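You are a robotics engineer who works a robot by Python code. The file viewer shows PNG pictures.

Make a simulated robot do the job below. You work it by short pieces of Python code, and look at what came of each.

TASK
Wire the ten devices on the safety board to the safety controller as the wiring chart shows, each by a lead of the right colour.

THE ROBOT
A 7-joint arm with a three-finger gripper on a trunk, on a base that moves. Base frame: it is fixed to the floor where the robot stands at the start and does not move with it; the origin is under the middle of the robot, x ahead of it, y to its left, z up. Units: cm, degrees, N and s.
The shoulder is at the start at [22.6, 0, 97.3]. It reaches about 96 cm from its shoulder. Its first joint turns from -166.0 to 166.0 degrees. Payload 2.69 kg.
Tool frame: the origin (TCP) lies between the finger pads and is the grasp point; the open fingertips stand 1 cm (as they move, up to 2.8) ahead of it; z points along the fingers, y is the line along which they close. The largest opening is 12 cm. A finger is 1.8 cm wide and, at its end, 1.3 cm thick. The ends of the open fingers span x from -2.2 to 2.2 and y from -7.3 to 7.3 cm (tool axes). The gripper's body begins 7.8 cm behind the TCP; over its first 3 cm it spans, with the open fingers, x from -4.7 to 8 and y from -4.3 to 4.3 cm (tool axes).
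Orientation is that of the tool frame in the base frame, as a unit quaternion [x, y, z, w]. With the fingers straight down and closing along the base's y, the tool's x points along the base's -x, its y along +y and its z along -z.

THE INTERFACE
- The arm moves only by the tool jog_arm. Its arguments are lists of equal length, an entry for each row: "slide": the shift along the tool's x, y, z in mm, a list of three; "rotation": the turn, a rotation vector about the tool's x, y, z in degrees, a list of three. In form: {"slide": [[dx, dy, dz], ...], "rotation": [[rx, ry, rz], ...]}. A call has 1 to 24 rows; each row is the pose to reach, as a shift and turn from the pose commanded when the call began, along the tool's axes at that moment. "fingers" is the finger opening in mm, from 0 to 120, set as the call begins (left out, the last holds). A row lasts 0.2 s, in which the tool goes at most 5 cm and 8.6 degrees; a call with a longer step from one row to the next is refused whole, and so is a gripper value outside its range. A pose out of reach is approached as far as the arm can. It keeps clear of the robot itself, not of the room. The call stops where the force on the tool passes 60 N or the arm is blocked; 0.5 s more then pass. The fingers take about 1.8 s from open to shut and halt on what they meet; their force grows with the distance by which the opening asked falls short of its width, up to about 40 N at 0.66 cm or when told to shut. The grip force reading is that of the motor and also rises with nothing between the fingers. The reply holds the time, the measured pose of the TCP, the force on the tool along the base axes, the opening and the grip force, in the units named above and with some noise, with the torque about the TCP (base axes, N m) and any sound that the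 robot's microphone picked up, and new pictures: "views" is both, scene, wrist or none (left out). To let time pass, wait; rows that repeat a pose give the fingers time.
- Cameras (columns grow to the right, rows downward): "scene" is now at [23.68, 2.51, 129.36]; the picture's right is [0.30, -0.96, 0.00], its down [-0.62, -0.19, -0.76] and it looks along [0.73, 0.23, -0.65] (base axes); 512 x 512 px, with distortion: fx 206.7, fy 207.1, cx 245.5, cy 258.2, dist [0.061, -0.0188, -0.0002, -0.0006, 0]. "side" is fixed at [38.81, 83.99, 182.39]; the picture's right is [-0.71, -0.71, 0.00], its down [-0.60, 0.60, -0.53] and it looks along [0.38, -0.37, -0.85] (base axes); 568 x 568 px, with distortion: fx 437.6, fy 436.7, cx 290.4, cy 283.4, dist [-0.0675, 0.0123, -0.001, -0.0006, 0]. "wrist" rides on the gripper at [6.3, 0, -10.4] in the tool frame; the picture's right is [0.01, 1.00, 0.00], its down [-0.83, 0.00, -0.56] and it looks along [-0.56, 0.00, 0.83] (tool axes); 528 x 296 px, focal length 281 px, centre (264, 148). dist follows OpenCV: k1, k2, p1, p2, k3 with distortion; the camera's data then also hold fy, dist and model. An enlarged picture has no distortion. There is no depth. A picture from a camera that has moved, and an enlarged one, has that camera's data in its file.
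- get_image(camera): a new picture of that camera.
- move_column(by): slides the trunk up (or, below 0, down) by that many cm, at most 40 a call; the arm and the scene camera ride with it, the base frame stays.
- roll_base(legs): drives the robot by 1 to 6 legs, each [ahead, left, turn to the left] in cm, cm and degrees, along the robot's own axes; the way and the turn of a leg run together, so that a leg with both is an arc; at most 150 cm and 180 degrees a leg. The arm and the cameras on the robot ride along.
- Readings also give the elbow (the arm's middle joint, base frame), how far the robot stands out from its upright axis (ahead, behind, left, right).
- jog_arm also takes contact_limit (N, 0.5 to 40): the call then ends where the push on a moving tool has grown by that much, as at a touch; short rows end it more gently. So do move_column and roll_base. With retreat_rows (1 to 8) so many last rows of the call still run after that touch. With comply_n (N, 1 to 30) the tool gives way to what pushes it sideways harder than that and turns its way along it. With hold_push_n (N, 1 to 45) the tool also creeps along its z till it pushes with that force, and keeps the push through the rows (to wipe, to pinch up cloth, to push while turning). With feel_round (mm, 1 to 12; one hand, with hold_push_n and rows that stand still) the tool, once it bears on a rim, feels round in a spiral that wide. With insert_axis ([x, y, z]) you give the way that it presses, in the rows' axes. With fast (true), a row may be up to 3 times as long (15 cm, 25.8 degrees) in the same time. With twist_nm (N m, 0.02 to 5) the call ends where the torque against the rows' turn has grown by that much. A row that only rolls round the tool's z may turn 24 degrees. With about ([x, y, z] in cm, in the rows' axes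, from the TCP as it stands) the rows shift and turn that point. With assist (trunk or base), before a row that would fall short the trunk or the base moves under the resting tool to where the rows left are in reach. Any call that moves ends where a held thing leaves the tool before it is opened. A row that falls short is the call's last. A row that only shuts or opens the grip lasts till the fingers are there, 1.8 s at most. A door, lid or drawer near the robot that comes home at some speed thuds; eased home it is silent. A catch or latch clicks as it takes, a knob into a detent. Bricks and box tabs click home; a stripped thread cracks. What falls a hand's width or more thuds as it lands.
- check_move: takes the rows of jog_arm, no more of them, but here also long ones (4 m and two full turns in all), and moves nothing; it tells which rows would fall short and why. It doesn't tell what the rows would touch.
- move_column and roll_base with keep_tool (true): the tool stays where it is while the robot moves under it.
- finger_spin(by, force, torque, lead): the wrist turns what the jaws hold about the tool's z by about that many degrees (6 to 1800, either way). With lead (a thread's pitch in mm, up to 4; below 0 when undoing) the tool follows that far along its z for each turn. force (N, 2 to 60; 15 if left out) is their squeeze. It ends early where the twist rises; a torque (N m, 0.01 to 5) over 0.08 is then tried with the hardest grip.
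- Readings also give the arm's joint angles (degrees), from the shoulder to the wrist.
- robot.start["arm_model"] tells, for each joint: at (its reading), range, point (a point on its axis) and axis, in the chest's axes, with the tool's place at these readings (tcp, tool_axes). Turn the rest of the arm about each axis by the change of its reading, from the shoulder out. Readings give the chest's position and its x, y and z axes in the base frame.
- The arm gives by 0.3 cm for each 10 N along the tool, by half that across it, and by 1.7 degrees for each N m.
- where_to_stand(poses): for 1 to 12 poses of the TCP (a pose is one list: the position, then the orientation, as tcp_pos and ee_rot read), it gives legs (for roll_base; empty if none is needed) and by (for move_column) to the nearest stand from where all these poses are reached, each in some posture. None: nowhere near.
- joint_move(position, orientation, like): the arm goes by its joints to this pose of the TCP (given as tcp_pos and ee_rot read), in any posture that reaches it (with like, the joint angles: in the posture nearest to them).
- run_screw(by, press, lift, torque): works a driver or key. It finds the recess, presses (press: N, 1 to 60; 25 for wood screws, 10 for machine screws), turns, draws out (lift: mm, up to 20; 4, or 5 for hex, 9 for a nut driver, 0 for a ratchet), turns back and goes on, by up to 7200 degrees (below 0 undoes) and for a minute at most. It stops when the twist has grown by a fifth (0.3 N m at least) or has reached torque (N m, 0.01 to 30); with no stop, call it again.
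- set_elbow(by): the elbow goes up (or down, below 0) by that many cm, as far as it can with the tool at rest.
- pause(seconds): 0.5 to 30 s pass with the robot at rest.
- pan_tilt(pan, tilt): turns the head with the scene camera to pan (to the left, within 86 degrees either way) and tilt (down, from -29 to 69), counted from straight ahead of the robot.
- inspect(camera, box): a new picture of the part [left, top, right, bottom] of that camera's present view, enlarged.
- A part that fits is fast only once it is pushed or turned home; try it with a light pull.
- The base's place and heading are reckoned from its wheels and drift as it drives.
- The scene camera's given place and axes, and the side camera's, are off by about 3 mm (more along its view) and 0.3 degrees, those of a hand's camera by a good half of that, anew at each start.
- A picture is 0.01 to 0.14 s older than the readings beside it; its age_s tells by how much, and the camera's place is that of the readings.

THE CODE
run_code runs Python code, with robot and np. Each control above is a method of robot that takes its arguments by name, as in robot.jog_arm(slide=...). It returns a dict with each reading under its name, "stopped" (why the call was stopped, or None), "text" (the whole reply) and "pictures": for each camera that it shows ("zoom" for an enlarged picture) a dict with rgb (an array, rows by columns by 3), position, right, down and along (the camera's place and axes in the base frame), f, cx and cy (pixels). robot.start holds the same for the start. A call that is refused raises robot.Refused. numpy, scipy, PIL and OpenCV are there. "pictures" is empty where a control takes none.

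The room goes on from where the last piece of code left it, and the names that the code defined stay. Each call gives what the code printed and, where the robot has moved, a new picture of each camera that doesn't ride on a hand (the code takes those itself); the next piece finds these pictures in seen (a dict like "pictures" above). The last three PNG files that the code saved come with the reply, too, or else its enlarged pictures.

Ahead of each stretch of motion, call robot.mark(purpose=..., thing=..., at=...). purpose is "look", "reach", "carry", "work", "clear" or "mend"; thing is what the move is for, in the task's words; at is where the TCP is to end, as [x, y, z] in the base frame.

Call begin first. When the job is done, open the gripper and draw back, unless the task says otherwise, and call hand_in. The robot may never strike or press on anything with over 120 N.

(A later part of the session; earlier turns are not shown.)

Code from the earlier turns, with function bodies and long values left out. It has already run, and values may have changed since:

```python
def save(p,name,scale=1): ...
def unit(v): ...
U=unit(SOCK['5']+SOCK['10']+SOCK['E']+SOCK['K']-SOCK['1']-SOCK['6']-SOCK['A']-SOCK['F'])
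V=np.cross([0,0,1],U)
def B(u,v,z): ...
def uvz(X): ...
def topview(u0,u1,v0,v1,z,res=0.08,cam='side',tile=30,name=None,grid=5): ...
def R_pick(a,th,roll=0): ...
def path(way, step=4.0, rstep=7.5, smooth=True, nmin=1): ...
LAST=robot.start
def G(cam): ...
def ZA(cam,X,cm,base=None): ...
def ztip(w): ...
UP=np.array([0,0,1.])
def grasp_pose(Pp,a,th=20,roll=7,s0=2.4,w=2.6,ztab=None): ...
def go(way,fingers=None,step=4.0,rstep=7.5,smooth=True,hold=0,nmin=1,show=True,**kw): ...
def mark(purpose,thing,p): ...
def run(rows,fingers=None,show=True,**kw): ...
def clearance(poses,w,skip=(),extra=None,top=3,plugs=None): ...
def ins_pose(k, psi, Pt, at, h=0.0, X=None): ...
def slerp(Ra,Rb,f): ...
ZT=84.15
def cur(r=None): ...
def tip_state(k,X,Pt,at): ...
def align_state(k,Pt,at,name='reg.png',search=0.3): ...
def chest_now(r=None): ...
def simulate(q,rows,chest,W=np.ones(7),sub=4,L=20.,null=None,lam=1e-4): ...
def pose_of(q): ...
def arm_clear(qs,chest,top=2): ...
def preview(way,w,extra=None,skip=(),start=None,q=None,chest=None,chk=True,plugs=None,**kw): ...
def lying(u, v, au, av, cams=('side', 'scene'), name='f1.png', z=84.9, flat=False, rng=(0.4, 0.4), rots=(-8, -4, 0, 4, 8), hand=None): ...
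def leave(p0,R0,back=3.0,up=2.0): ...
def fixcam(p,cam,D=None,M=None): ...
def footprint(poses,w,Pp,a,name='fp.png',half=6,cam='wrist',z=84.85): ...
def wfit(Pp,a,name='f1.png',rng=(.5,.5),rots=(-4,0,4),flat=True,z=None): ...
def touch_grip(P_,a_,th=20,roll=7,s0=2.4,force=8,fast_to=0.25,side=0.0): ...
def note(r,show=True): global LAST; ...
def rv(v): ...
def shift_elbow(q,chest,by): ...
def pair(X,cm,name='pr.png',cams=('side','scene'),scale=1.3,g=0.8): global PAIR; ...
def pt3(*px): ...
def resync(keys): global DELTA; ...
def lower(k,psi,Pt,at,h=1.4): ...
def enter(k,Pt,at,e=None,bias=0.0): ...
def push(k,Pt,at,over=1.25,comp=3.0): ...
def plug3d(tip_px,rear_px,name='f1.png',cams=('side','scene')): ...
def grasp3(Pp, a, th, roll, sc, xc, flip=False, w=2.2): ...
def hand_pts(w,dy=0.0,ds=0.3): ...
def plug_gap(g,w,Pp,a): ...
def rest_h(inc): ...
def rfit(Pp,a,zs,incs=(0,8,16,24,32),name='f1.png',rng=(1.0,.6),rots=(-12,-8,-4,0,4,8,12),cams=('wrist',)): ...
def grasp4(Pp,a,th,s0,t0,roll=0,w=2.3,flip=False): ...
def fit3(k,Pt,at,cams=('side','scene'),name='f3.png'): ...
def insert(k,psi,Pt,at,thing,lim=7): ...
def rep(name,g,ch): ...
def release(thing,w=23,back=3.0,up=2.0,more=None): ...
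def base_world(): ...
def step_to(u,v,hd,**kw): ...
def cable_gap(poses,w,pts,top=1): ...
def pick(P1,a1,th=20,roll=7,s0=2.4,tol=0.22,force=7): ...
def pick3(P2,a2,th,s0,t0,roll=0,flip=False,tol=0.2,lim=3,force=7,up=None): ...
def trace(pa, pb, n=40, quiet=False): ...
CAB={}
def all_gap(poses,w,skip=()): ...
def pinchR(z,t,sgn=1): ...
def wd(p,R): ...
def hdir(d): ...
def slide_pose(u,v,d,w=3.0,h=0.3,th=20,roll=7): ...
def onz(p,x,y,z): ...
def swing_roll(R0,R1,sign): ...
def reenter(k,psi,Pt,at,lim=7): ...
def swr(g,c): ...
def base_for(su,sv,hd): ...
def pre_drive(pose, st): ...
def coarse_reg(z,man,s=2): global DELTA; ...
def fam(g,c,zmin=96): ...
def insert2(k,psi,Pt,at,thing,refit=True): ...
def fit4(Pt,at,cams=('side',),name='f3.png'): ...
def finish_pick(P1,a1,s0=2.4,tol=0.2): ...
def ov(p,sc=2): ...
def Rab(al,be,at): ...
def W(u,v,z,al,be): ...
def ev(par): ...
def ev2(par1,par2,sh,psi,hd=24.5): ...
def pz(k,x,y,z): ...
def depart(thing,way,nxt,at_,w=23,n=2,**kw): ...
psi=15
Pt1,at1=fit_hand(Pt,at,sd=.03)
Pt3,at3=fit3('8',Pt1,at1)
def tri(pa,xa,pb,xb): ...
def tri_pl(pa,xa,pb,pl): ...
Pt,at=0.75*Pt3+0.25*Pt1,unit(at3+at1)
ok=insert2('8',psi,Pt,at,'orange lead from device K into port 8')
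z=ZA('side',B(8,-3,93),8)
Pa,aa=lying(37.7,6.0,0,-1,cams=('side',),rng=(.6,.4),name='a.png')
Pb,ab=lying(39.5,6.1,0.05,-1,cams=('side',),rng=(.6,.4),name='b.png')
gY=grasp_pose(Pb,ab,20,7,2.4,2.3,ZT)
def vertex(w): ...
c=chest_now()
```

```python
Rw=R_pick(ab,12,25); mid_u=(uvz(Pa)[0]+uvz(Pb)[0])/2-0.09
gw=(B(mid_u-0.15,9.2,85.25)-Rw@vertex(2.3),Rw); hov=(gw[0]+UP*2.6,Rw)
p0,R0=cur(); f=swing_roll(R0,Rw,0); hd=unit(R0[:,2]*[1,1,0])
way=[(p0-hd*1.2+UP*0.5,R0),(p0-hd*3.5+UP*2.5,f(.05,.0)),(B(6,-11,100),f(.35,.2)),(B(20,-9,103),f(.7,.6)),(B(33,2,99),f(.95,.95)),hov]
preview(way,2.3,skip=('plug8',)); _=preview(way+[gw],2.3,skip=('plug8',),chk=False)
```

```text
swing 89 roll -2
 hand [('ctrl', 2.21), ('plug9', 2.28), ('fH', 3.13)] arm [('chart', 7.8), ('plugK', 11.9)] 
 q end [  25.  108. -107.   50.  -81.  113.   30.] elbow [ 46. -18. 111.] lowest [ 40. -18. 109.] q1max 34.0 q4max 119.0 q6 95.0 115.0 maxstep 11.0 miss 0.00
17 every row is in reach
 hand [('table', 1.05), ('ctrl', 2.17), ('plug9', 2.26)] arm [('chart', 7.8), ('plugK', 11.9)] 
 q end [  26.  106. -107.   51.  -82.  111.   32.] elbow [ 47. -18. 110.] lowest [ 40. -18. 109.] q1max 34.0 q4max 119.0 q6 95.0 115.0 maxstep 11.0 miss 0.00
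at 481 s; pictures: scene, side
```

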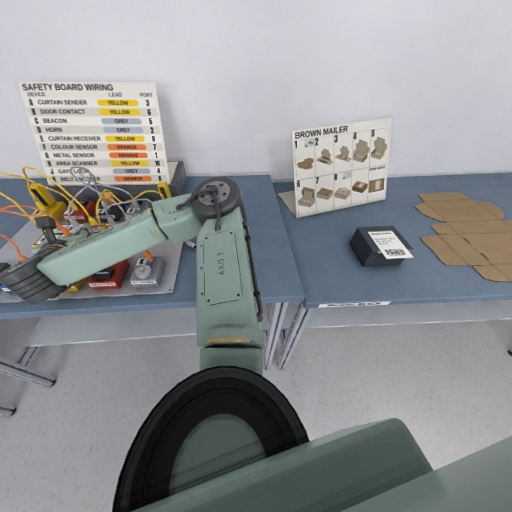

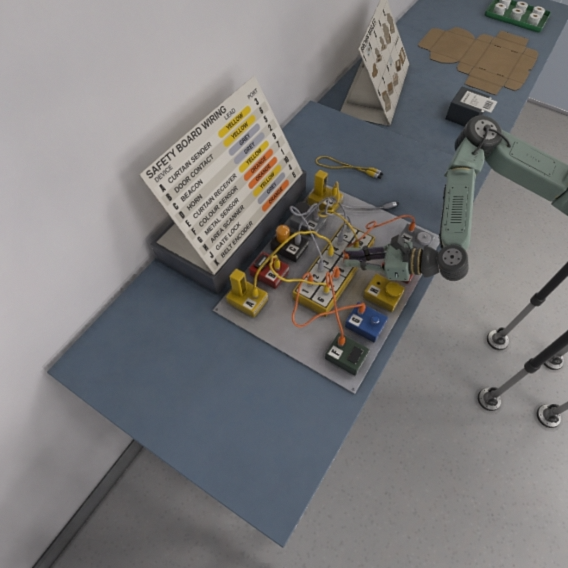

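```python
way=[(p0-hd*1.2+UP*0.5,R0),(p0-hd*3.5+UP*2.5,f(.05,.0)),(B(6,-11,99.5),f(.33,.2)),(B(21,-9,102),f(.6,.6)),(B(34,2,96),f(.86,.9)),hov]
preview(way,2.3,skip=('plug8',),chk=False)
depart('orange lead in port 8',way,'yellow lead for device H',gw[0])
Pa1,aa1=wfit(Pa,aa,z=84.9,name='a.png',rng=(.4,.5)); Pb1,ab1=wfit(Pb+(Pa1-Pa),ab,z=84.9,name='b.png',rng=(.3,.25))
save(G('wrist'),'w.png',2)
```

```text
hand [('ctrl', 2.24), ('plug9', 2.28), ('fH', 3.16)] arm [('chart', 7.8), ('plugK', 12.0)] 
 q end [  26.  106. -101.   50.  -86.  115.   31.] elbow [ 47. -18. 110.] lowest [ 40. -18. 109.] q1max 40.0 q4max 119.0 q6 95.0 115.0 maxstep 15.0 miss 0.00
t 486.3 stop  | tcp [39.5   8.74 91.05] Fuv [-0.21 -0.46 -0.4 ] grip 2.27 0.0  
   q [  26.  107. -104.   50.  -83.  114.   31.] elb [ 46. -18. 110.] []
plug [37.54  6.   84.9 ] dir [ 0.01 -1.   -0.  ] [(83, 0.005)]
plug [39.09  6.06 84.9 ] dir [ 0.02 -1.   -0.  ] [(50, 0.015)]
at 486 s; pictures: scene, side, a.png, b.png, w.png
```

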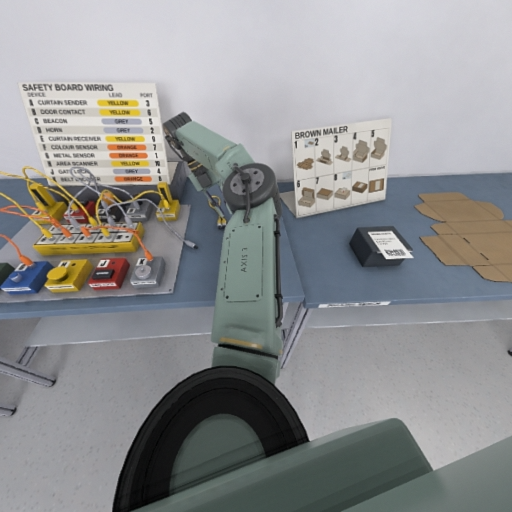

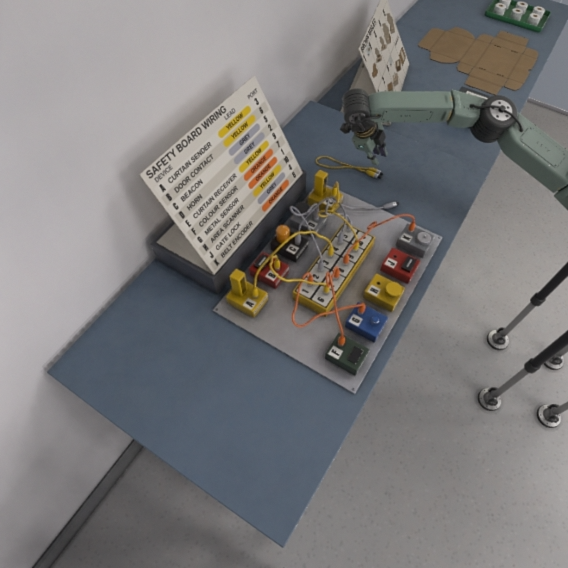

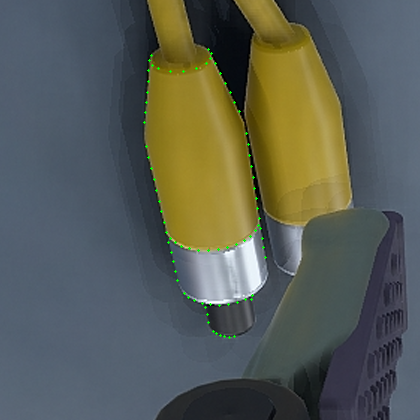

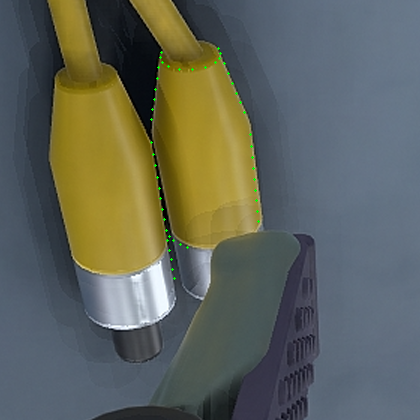

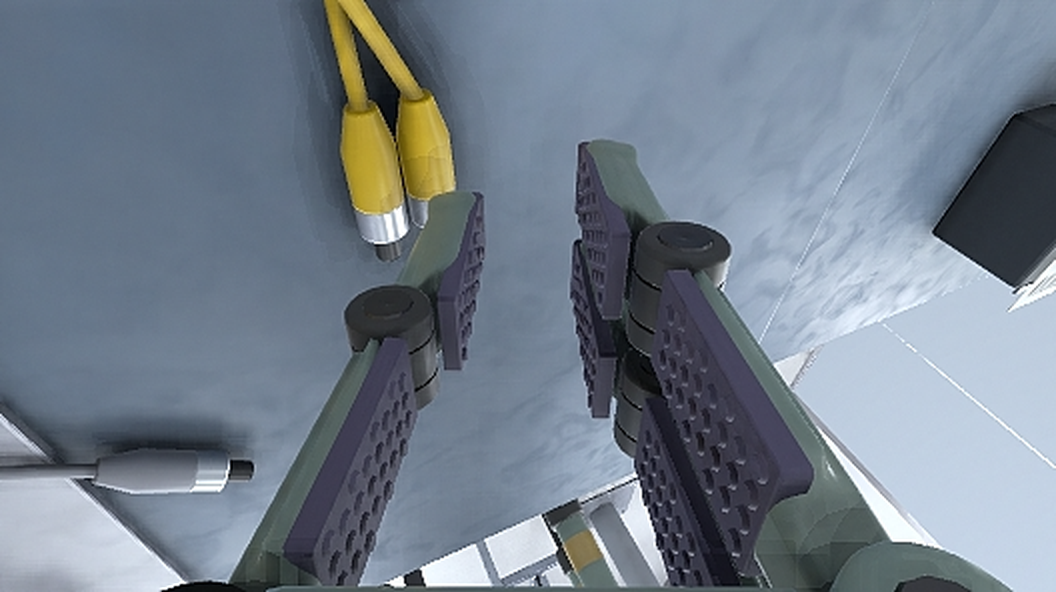

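```python
w_=2.28
def vp(u,v,z,R): return (B(u,v,z)-R@vertex(w_),R)
mark('reach','yellow lead for device H',gY[0])
rows=path([cur(),vp(38.14,9.3,85.9,Rw)],step=0.5)+[vp(38.14,9.3,z,Rw) for z in np.arange(85.8,84.7,-0.09)]
r=run(rows,contact_limit=2.0)
hp,hR=cur(); print('vertex',uvz(hp+hR@vertex(w_)))
save(ZA('wrist',B(38.3,8.5,85),3.5),'w.png',2)
```

```text
t 490.2 stop stopped in row 17: the force on the tool changed by as much as was ask | tcp [39.03  8.98 88.75] Fuv [-0.15  1.07 -0.1 ] grip 2.27 0.1  
   q [  26.  105. -105.   51.  -84.  111.   32.] elb [ 47. -18. 109.] []
vertex [37.87  9.29 85.17]
at 490 s; pictures: scene, side, w.png
```

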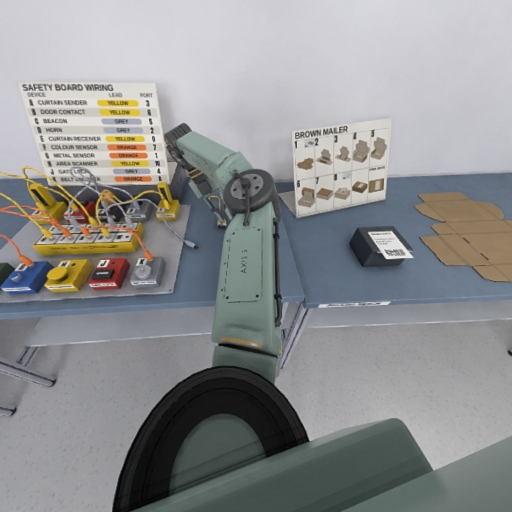

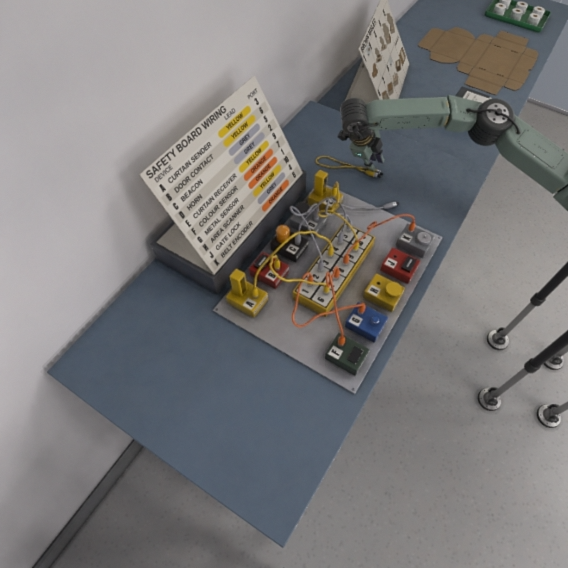

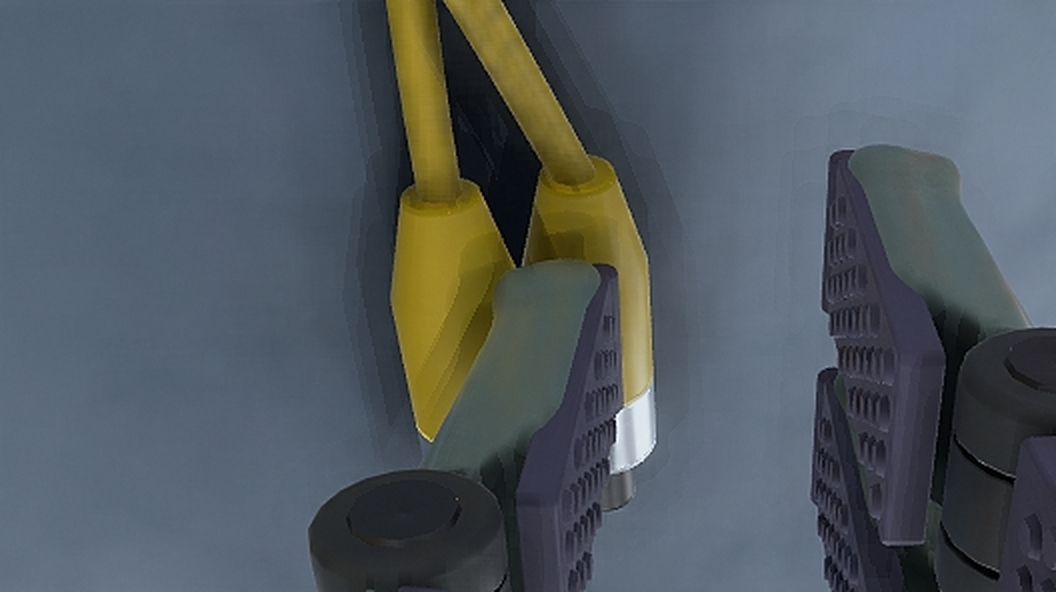

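```python
R2=R_pick(ab,14,20)
rows=path([cur(),vp(37.5,9.3,85.05,Rw),vp(36.9,9.3,84.8,Rw),vp(36.2,9.3,84.55,R2)],step=0.15,rstep=1.5)
r=run(rows,contact_limit=4.0)
hp,hR=cur(); print('vertex',uvz(hp+hR@vertex(w_)))
save(ZA('wrist',B(37.8,8.5,85),3.5),'w.png',2)
```

```text
t 492.8 stop  | tcp [37.72  9.24 88.09] Fuv [ 0.05 -0.22  1.9 ] grip 2.31 0.0  
   q [  24.  104. -106.   46.  -79.  111.   30.] elb [ 45. -18. 109.] []
vertex [36.21  9.28 84.6 ]
at 493 s; pictures: scene, side, w.png
```

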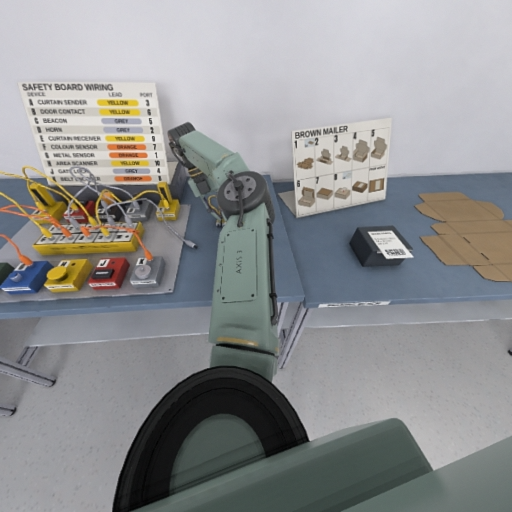

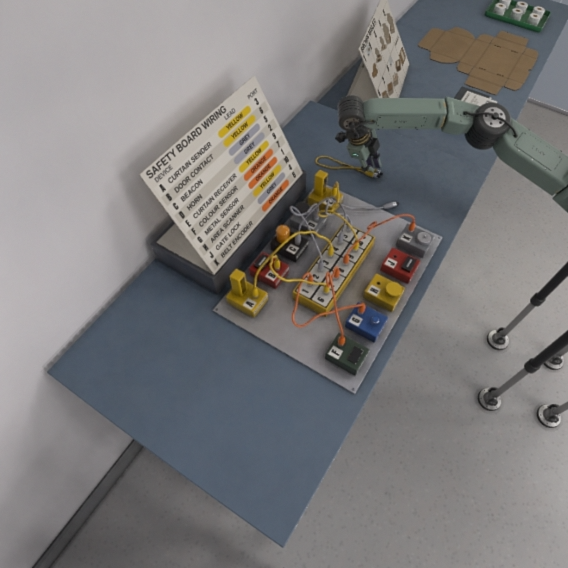

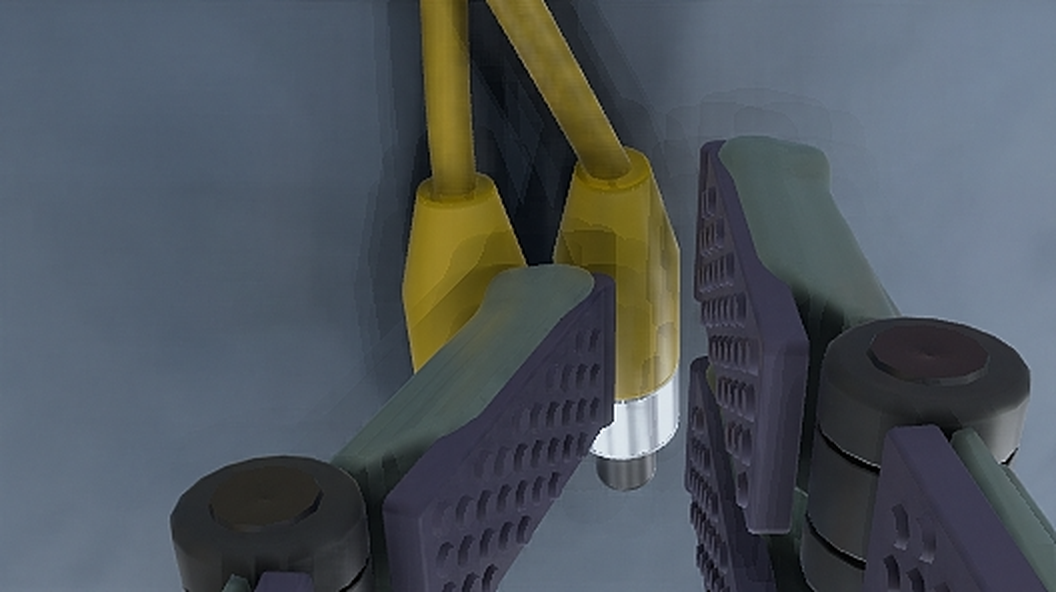

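```python
mark('mend','yellow lead for device H',gY[0])
rows=path([cur(),vp(36.2,9.3,85.1,R2)],step=0.08,rstep=1.5)
r=run(rows+[rows[-1]])
hp,hR=cur(); print('vertex',uvz(hp+hR@vertex(w_)))
save(ZA('wrist',B(37.8,8.5,85),3.5),'w.png',2)
```

```text
t 494.5 stop  | tcp [37.66  9.15 88.53] Fuv [0.64 1.39 2.9 ] grip 2.31 0.1  
   q [  24.  105. -106.   45.  -79.  111.   29.] elb [ 45. -18. 109.] []
vertex [36.23  9.33 85.17]
at 495 s; pictures: scene, side, w.png
```

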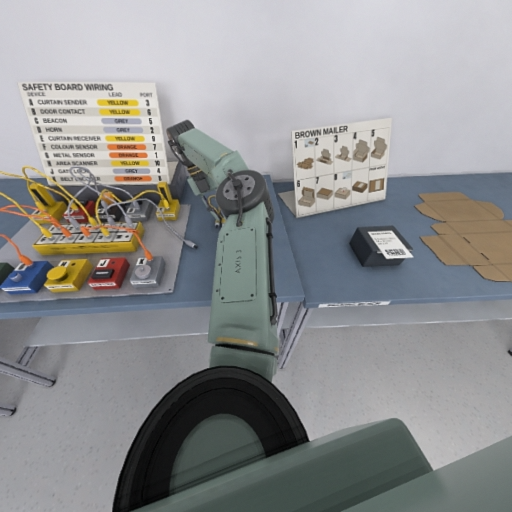

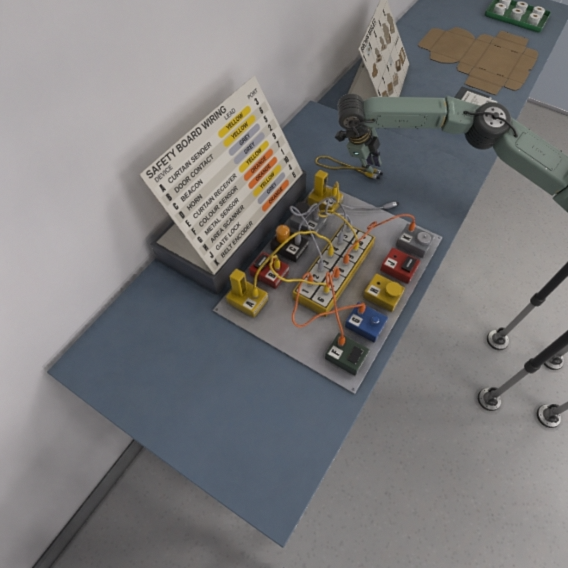

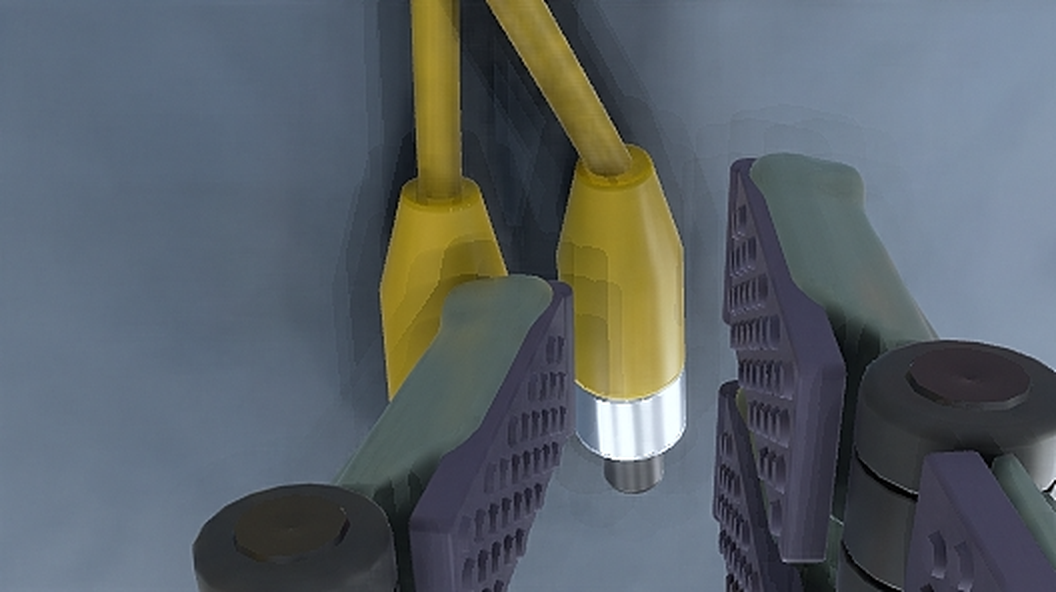

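```python
R3=R_pick(ab,18,25)
rows=path([cur(),vp(36.4,9.3,85.9,R2),vp(37.6,9.9,86.1,R3)],step=0.3,rstep=2)
r=run(rows+[rows[-1]])
hp,hR=cur(); print('vertex',uvz(hp+hR@vertex(w_)))
Pa2,aa2=wfit(Pa1-U*0.3,aa1,z=84.9,name='a.png',rng=(.4,.5)); Pb2,ab2=wfit(Pb1,ab1,z=84.9,name='b.png',rng=(.3,.25))
save(ZA('wrist',B(37.8,8.5,85),3.5),'w.png',2)
```

```text
t 496.5 stop  | tcp [38.8  10.02 89.48] Fuv [-0.44  0.31 -0.7 ] grip 2.28 0.1  
   q [  15.  103. -114.   29.  -80.  116.   20.] elb [ 40. -17. 108.] []
vertex [37.61  9.97 85.9 ]
plug [36.83  6.04 84.9 ] dir [-0.01 -1.    0.  ] [(39, 0.005)]
plug [38.8   6.12 84.9 ] dir [ 0.04 -1.   -0.  ] [(42, 0.01)]
at 497 s; pictures: scene, side, a.png, b.png, w.png
```

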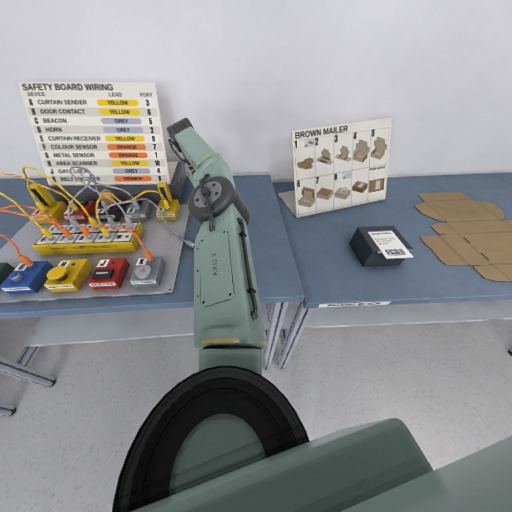

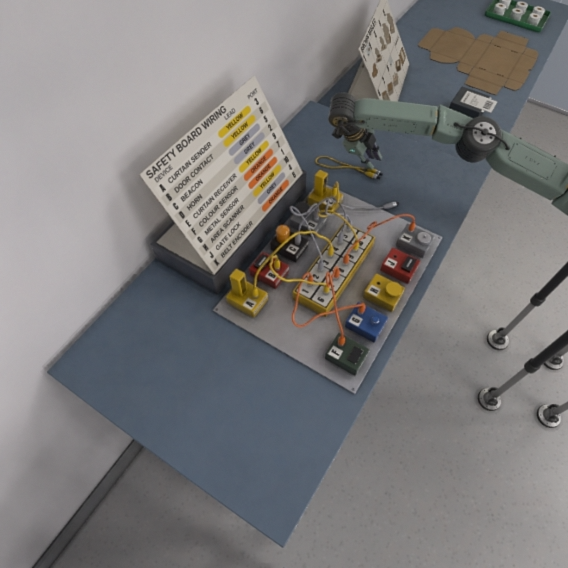

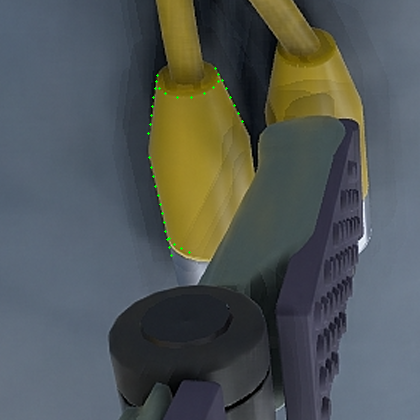

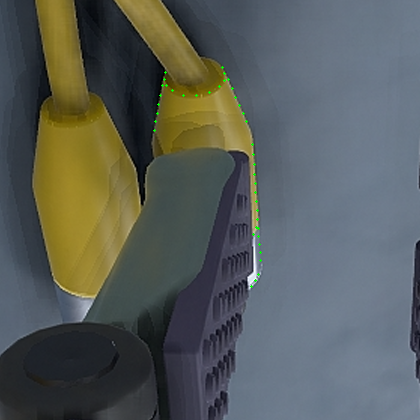

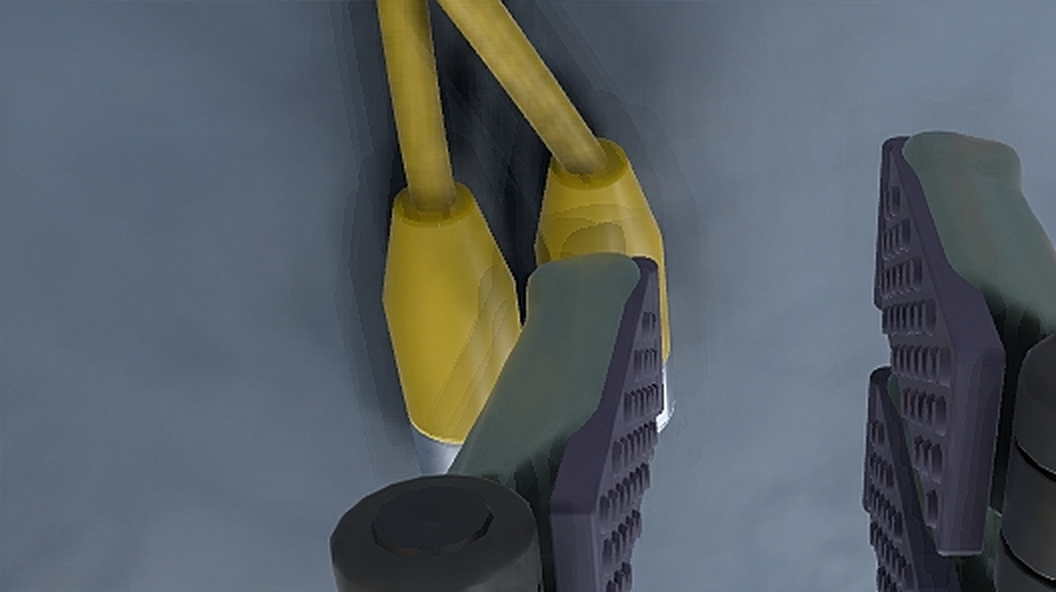

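```python
R4=R_pick(-V,8,4); w_=3.8
def fp(u,v,z,R): # middle of the single finger's lowest edge
    return (B(u,v,z)-R@np.array([0.9,-(w_/2+0.65)+0.05,ztip(w_)]),R)
way=[fp(37.8,7.5,86.9,slerp(R3,R4,.5)),fp(37.85,5.7,86.0,R4)]
preview(way,w_,chk=False)
go(way,fingers=38,step=1.0,rstep=4,hold=1)
hp,hR=cur(); w_=LAST['grip_width']; print('edge',uvz(hp+hR@np.array([0.9,-(w_/2+0.65)+0.05,ztip(w_)])))
Pa3,aa3=wfit(Pa2,aa2,z=84.9,name='a.png',rng=(.4,.4)); Pb3,ab3=wfit(Pb2+(Pa3-Pa2),ab2,z=84.9,name='b.png',rng=(.3,.25))
save(ZA('wrist',B(37.8,6.5,85),3.5),'w.png',2)
```

```text
hand [('table', 1.77), ('chart', 7.41), ('board', 10.28)] arm [('chart', 8.6), ('fE', 14.7)] 
 q end [ 45. 109. -98.  72. -68.  97.  37.] elbow [ 57. -22. 112.] lowest [ 46. -18. 110.] q1max 45.0 q4max 72.0 q6 97.0 112.0 maxstep 11.0 miss 0.00
t 498.3 stop  | tcp [40.3   5.27 88.92] Fuv [-0.11  1.26 -0.1 ] grip 3.8 0.1  
   q [  44.  112. -102.   72.  -65.   95.   36.] elb [ 57. -22. 114.] []
   err [ 0.06  0.07 -0.07] 0.61
edge [37.93  5.77 86.06]
plug [36.94  5.9  84.9 ] dir [-0.04 -1.    0.  ] [(71, 0.016)]
plug [38.99  6.07 84.9 ] dir [ 0.05 -1.    0.  ] [(81, 0.008)]
at 498 s; pictures: scene, side, a.png, b.png, w.png
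```

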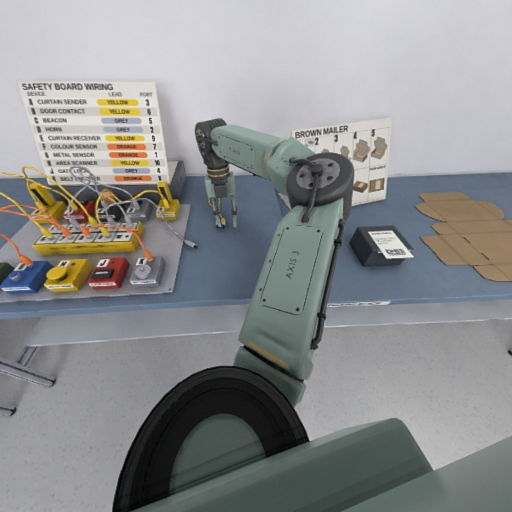

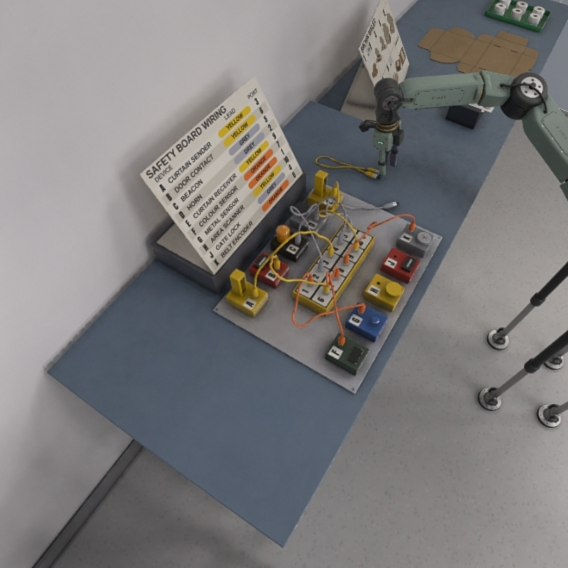

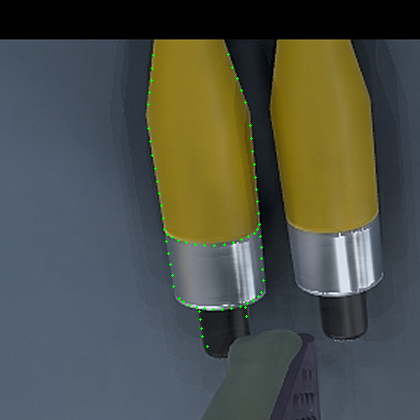

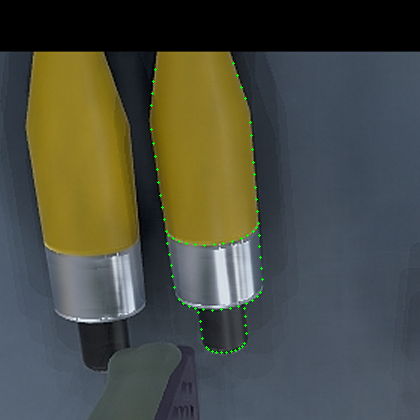

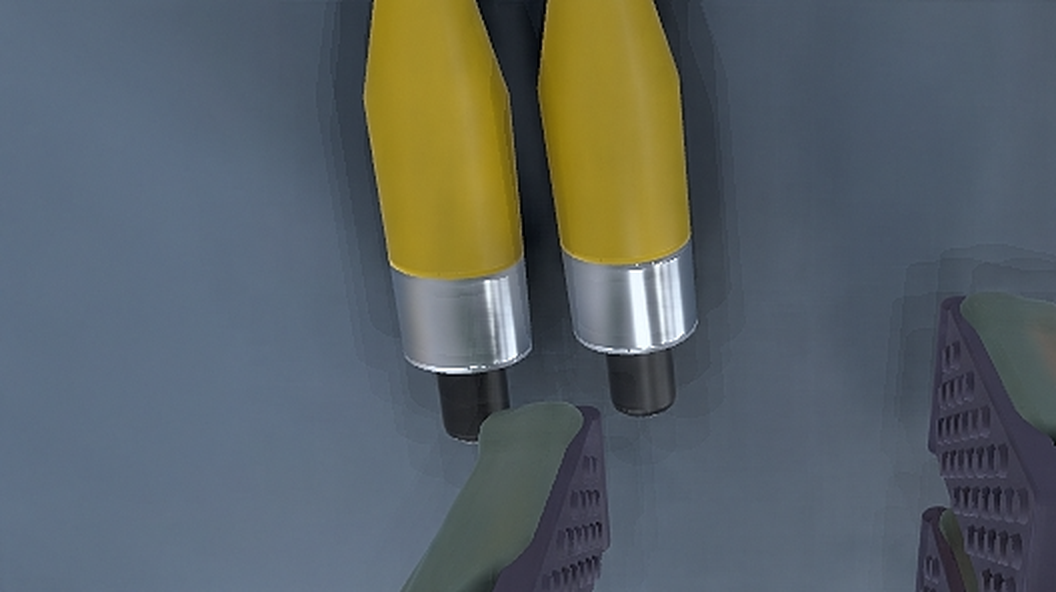

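```python
rows=[fp(37.95,5.6,z,R4) for z in np.arange(85.8,84.3,-0.15)]
r=run(rows,contact_limit=2.5)
hp,hR=cur(); e=uvz(hp+hR@np.array([0.9,-(w_/2+0.65)+0.05,ztip(w_)])); print('edge',e)
if e[2]<84.7:
    rows=path([cur(),fp(37.0,5.85,84.45,R4),fp(35.9,6.3,84.45,R4)],step=0.25)
    r=run(rows,contact_limit=3)
    hp,hR=cur(); e=uvz(hp+hR@np.array([0.9,-(w_/2+0.65)+0.05,ztip(w_)])); print('edge',e)
save(ZA('wrist',B(37.3,6.5,85),4.5),'w.png',2)
```

```text
t 500.6 stop  | tcp [40.26  5.13 87.44] Fuv [-1.48 -0.16  0.2 ] grip 3.8 0.0  
   q [  45.  110. -103.   73.  -65.   94.   36.] elb [ 57. -23. 113.] []
edge [37.98  5.59 84.48]
t 502.8 stop  | tcp [38.3   5.82 87.41] Fuv [-0.36 -0.22  0.7 ] grip 3.75 0.0  
   q [  42.  110. -103.   70.  -65.   94.   37.] elb [ 56. -22. 112.] []
edge [36.02  6.29 84.32]
at 503 s; pictures: scene, side, w.png
```

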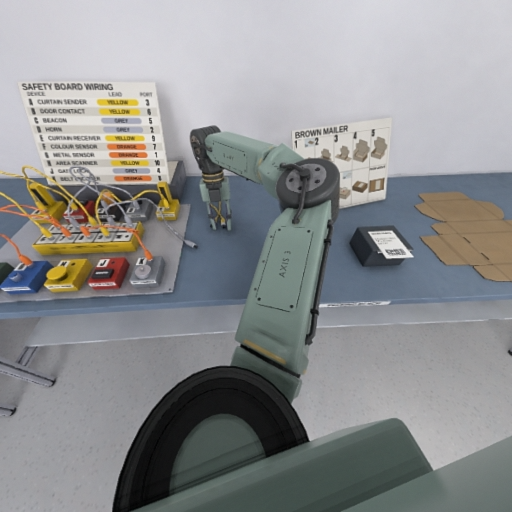

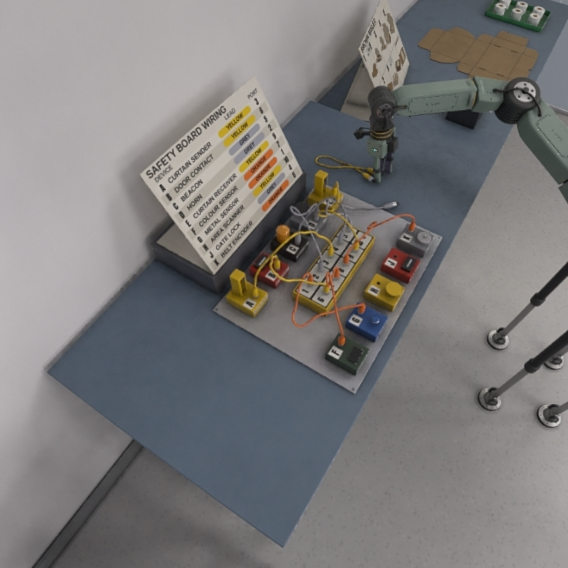

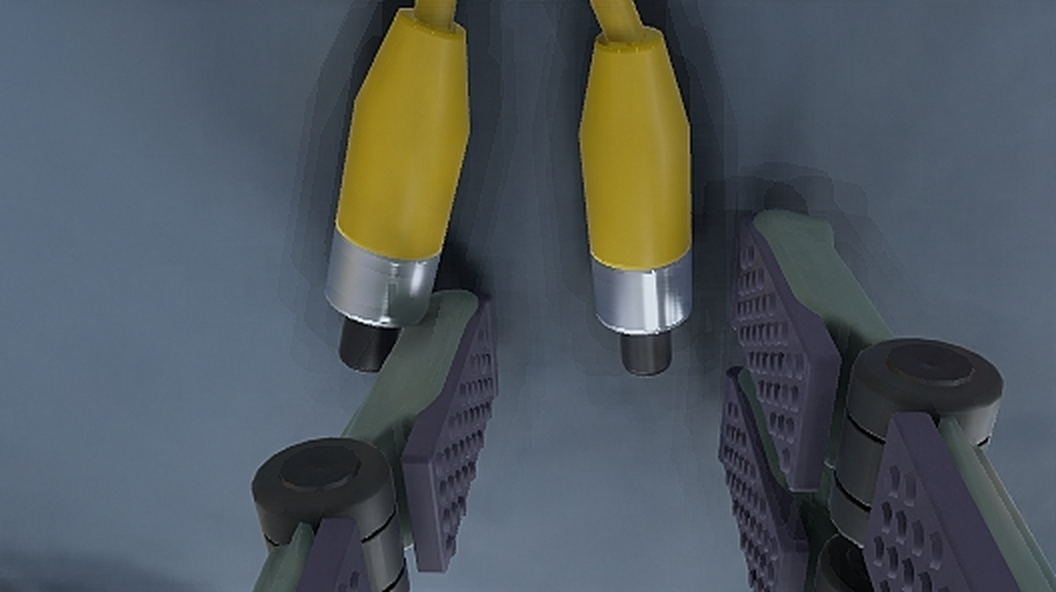

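```python
P1,a1=wfit(Pb3,ab3,z=84.9,name='b.png',rng=(.4,.5),rots=(-6,-3,0,3))
g=grasp_pose(P1,a1,20,7,2.4,2.2,ZT); p0,R0=cur()
mark('reach','yellow lead for device H',g[0])
way=[(p0+U*0.45+UP*0.25,R0),((p0+g[0])/2+U*0.15+UP*0.35,slerp(R0,g[1],.5)),(g[0]+UP*0.3,g[1])]
print(clearance(path([cur()]+way,step=.5,rstep=2),2.2))
go(way,fingers=22,step=0.5,rstep=2,hold=1)
P1,a1=wfit(P1,a1,z=84.9,name='b.png',rng=(.4,.5),rots=(-6,-3,0,3))
save(ZA('wrist',P1-a1*2,4),'w.png',2)
```

```text
plug [39.05  6.16 84.9 ] dir [ 0.08 -1.    0.  ] [(94, 0.005)]
[('table', 0.31), ('board', 9.75), ('chart', 9.83)]
t 505.4 stop  | tcp [38.43  9.4  87.6 ] Fuv [0.65 0.15 0.  ] grip 2.19 0.1  
   q [  23.  103. -110.   35.  -68.  111.   18.] elb [ 45. -18. 108.] []
   err [-0.14 -0.14  0.06] 0.5
plug [38.71  6.3  84.9 ] dir [ 0.09 -1.   -0.  ] [(92, 0.009)]
at 506 s; pictures: scene, side, b.png, w.png
```

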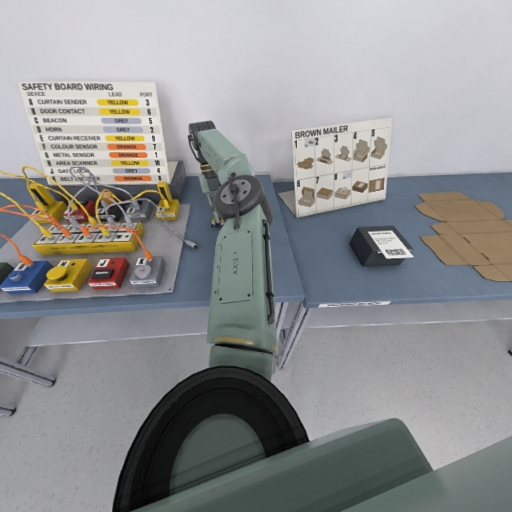

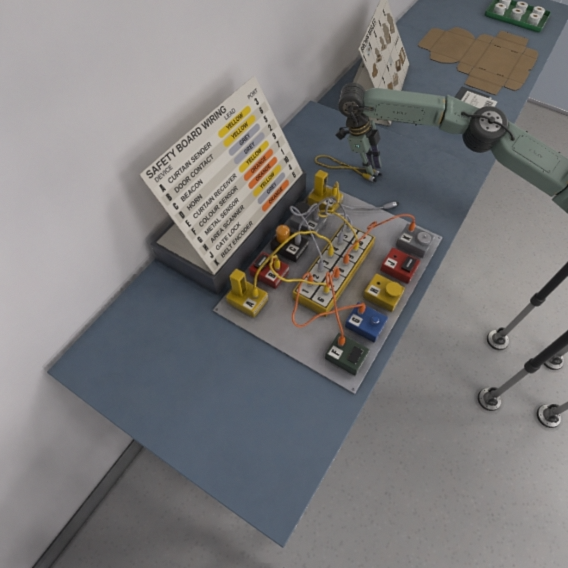

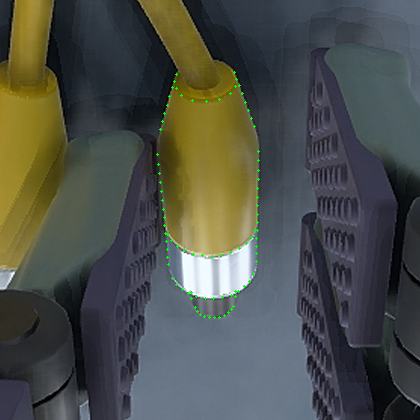

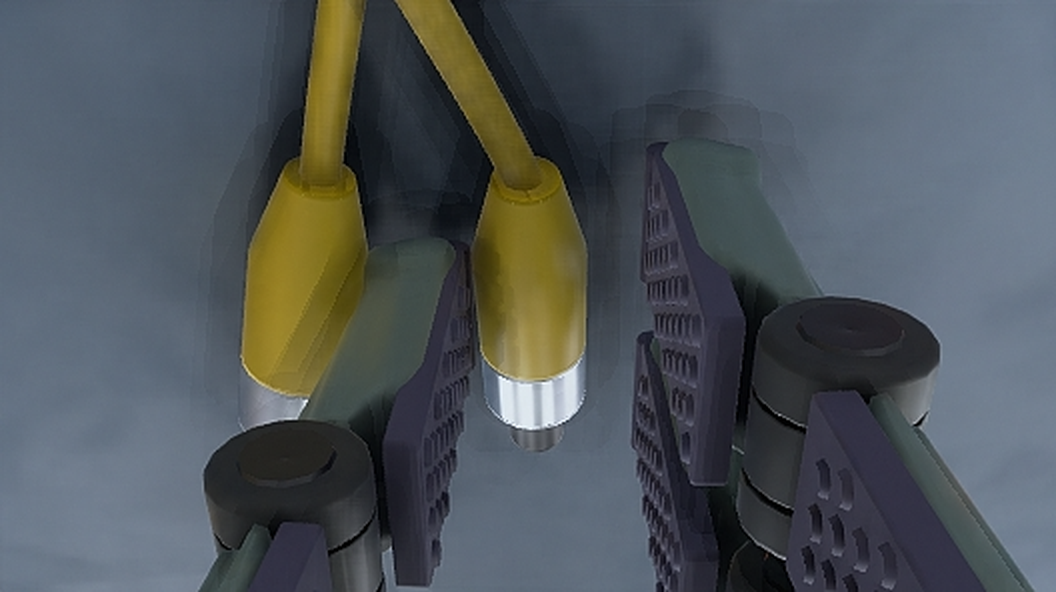

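```python
Pt,at=pick(P1+U*0.08,a1,20)
pair(B(11,-4,92),11)
```

```text
touch: True at [-0.13 -0.13  0.03] F [-1.0, -1.0, 0.1]
plug [38.63  6.34 84.97] dir [ 0.12 -0.99 -0.  ] [(90, 0.007)]
in hand: shoulder [-2.37 -0.02  3.41] theta 20.4 yaw 1.6 s0 2.47 t0 0.15
t 508.7 stop  | tcp [38.39  9.79 87.31] Fuv [-0.1   0.44  0.7 ] grip 1.51 25.2  
   q [  21.  102. -110.   31.  -68.  112.   15.] elb [ 44. -17. 107.] []
in hand: shoulder [-2.35  0.08  3.41] theta 20.4 yaw 0.2 s0 2.47 t0 0.09
   n 90 med 0.01
at 509 s; pictures: scene, side, ih.png, pr.png
```

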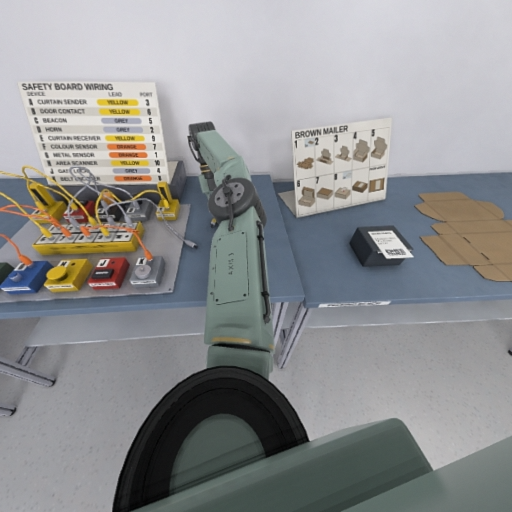

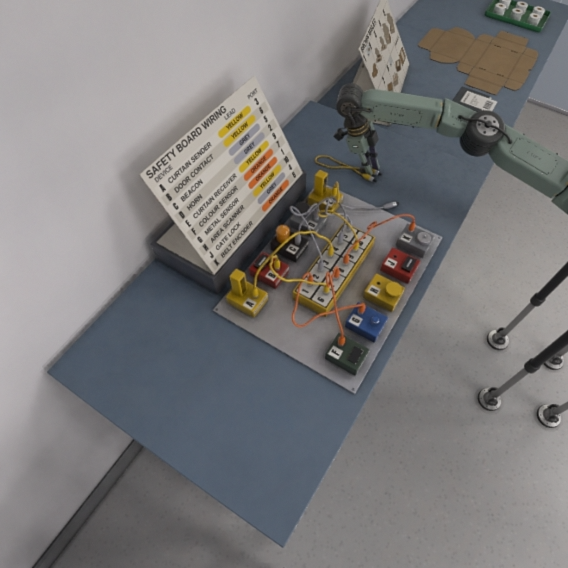

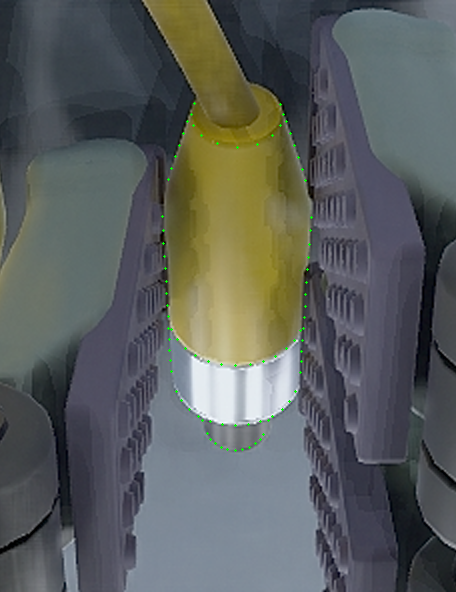

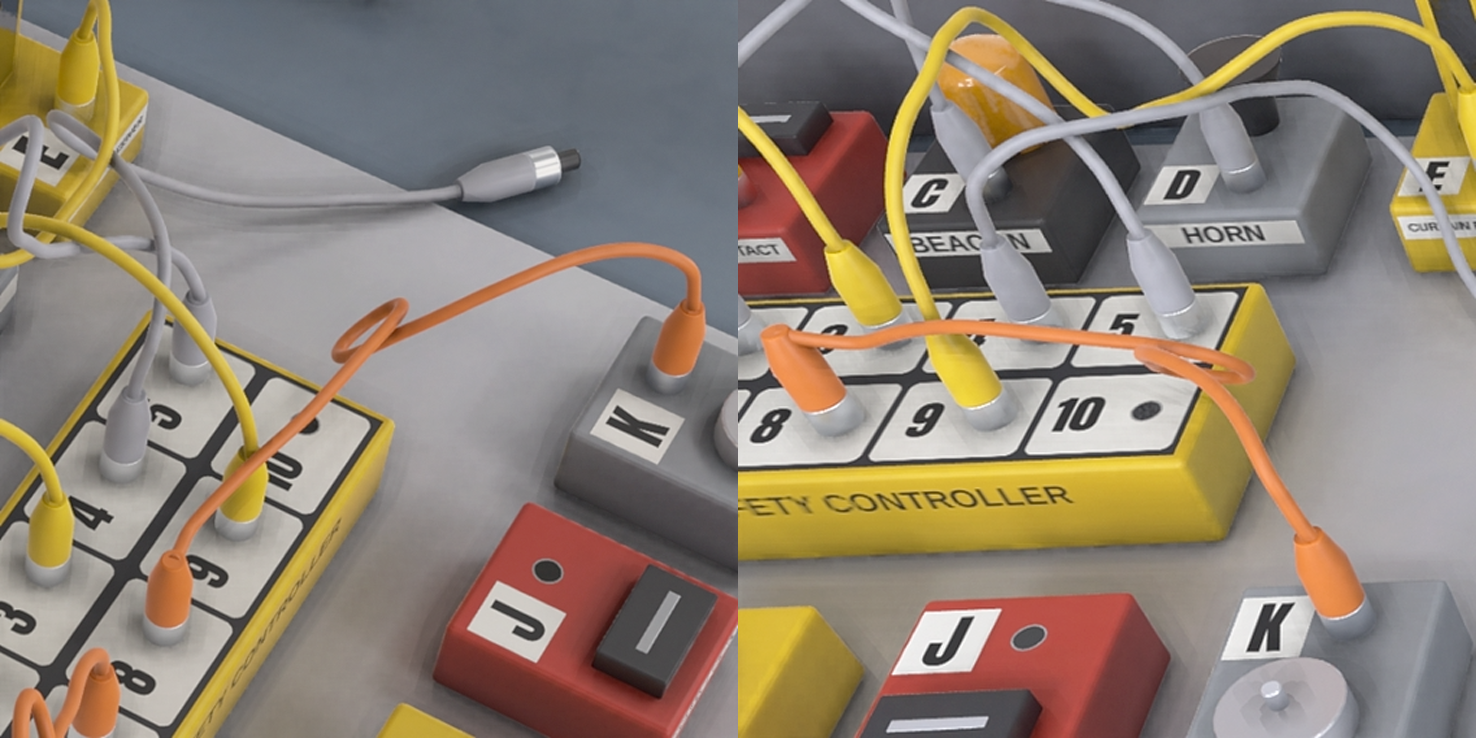

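```python
pa=[(175,555),(195,520),(240,468),(295,420),(345,372),(385,330),(402,308),(390,304),(355,330),(337,355),(360,347),(410,330),(490,292),(560,260),(620,249),(670,257),(692,280),(694,308)]
pb=[(778,332),(835,341),(880,335),(940,326),(1040,333),(1130,342),(1210,352),(1246,372),(1230,378),(1180,366),(1140,357),(1160,355),(1190,370),(1220,392),(1245,425),(1272,475),(1295,512),(1312,535)]
CAB['K8']=trace(pa,pb,n=60)
print(np.array([uvz(x) for x in CAB['K8'][::2]]).round(1).tolist())
for p in (20,30,40,50,60,75,90,100,110,120,130):
    g=ins_pose('10',p,Pt,at); print(p,clearance([g],2.3,skip=('ctrl',)),cable_gap([g],2.3,CAB['K8']),cable_gap([g],2.3,CAB['G3'])[0],swr(g,chest_now()))
```

```text
len 33.8 [(0, -2, 92), (3, -2, 92), (5, -2, 93), (7, -3, 93), (9, -3, 93), (11, -4, 93), (14, -4, 93), (14, -2, 91), (12, -3, 91), (12, -4, 93), (14, -6, 94), (15, -7, 95), (17, -9, 95), (18, -10, 95), (19, -12, 94)]
[[0.4, -2.1, 92.5], [1.4, -1.9, 92.1], [2.6, -1.9, 92.2], [3.7, -2.0, 92.4], [4.7, -2.3, 92.7], [5.8, -2.6, 93.0], [6.9, -3.0, 93.2], [8.0, -3.2, 93.3], [9.1, -3.4, 93.3], [10.2, -3.6, 93.3], [11.4, -3.7, 93.2], [12.5, -3.8, 93.0], [13.5, -3.6, 92.6], [14.0, -3.0, 91.8], [14.1, -2.5, 90.8], [13.3, -2.2, 90.2], [12.5, -2.5, 90.9], [12.3, -3.2, 91.7], [12.5, -4.0, 92.6], [12.9, -4.8, 93.2], [13.6, -5.5, 93.8], [14.4, -6.2, 94.3], [15.2, -6.9, 94.6], [15.9, -7.7, 95.2], [16.6, -8.5, 95.5], [17.4, -9.3, 95.4], [18.1, -10.2, 95.2], [18.7, -11.0, 94.8], [19.2, -11.7, 94.0], [19.5, -12.0, 92.9]]
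20 [('plugK', 0.51), ('plug9', 1.88), ('fK', 2.13)] (np.float64(-0.2), array([ 1.1,  3.2, -4.7])) 5.3 60..100
30 [('plugK', 0.45), ('pinK', 2.0), ('plug9', 2.09)] (np.float64(-0.2), array([ 0.4,  2.7, -8. ])) 5.4 60..100
40 [('plugK', -0.55), ('plug5', 1.87), ('pinK', 2.01)] (np.float64(-0.2), array([-1.7,  2.5,  1.1])) 5.1 70..100
50 [('plugK', -0.5), ('plug5', 1.53), ('devK', 2.69)] (np.float64(-0.1), array([ 0.6, -0.7, -7.7])) 4.8 70..100
60 [('plugK', 0.45), ('plug5', 1.3), ('devK', 2.69)] (np.float64(-0.2), array([ 0.9, -1.2, -2.9])) 4.5 70..100
75 [('plug5', 1.27), ('plugK', 2.03), ('plug9', 3.76)] (np.float64(-0.2), array([ 0.4, -1.1, -0.3])) 4.3 50..100
90 [('plug5', 1.42), ('plug9', 3.62), ('plug4', 4.0)] (np.float64(-0.1), array([ 1. , -2.6, -0.7])) 4.1 50..100
100 [('plug5', 1.35), ('plug9', 3.41), ('plug4', 3.74)] (np.float64(-0.2), array([ 0.9, -1.8,  0.2])) 3.8 40..110
110 [('plug5', 1.14), ('plug9', 3.17), ('plug4', 3.59)] (np.float64(-0.2), array([ 0.9, -2.5,  0.7])) 3.3 30..110
120 [('plug5', 0.72), ('plug9', 2.79), ('plugE', 3.28)] (np.float64(-0.2), array([ 1. , -2.5,  0.6])) 2.3 30..110
130 [('plug5', 0.04), ('plugE', 1.67), ('plug9', 2.4)] (np.float64(-0.2), array([ 0.9, -2.5,  1.6])) 1.2 40..130
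at 509 s; pictures: none, as the robot has not moved
```

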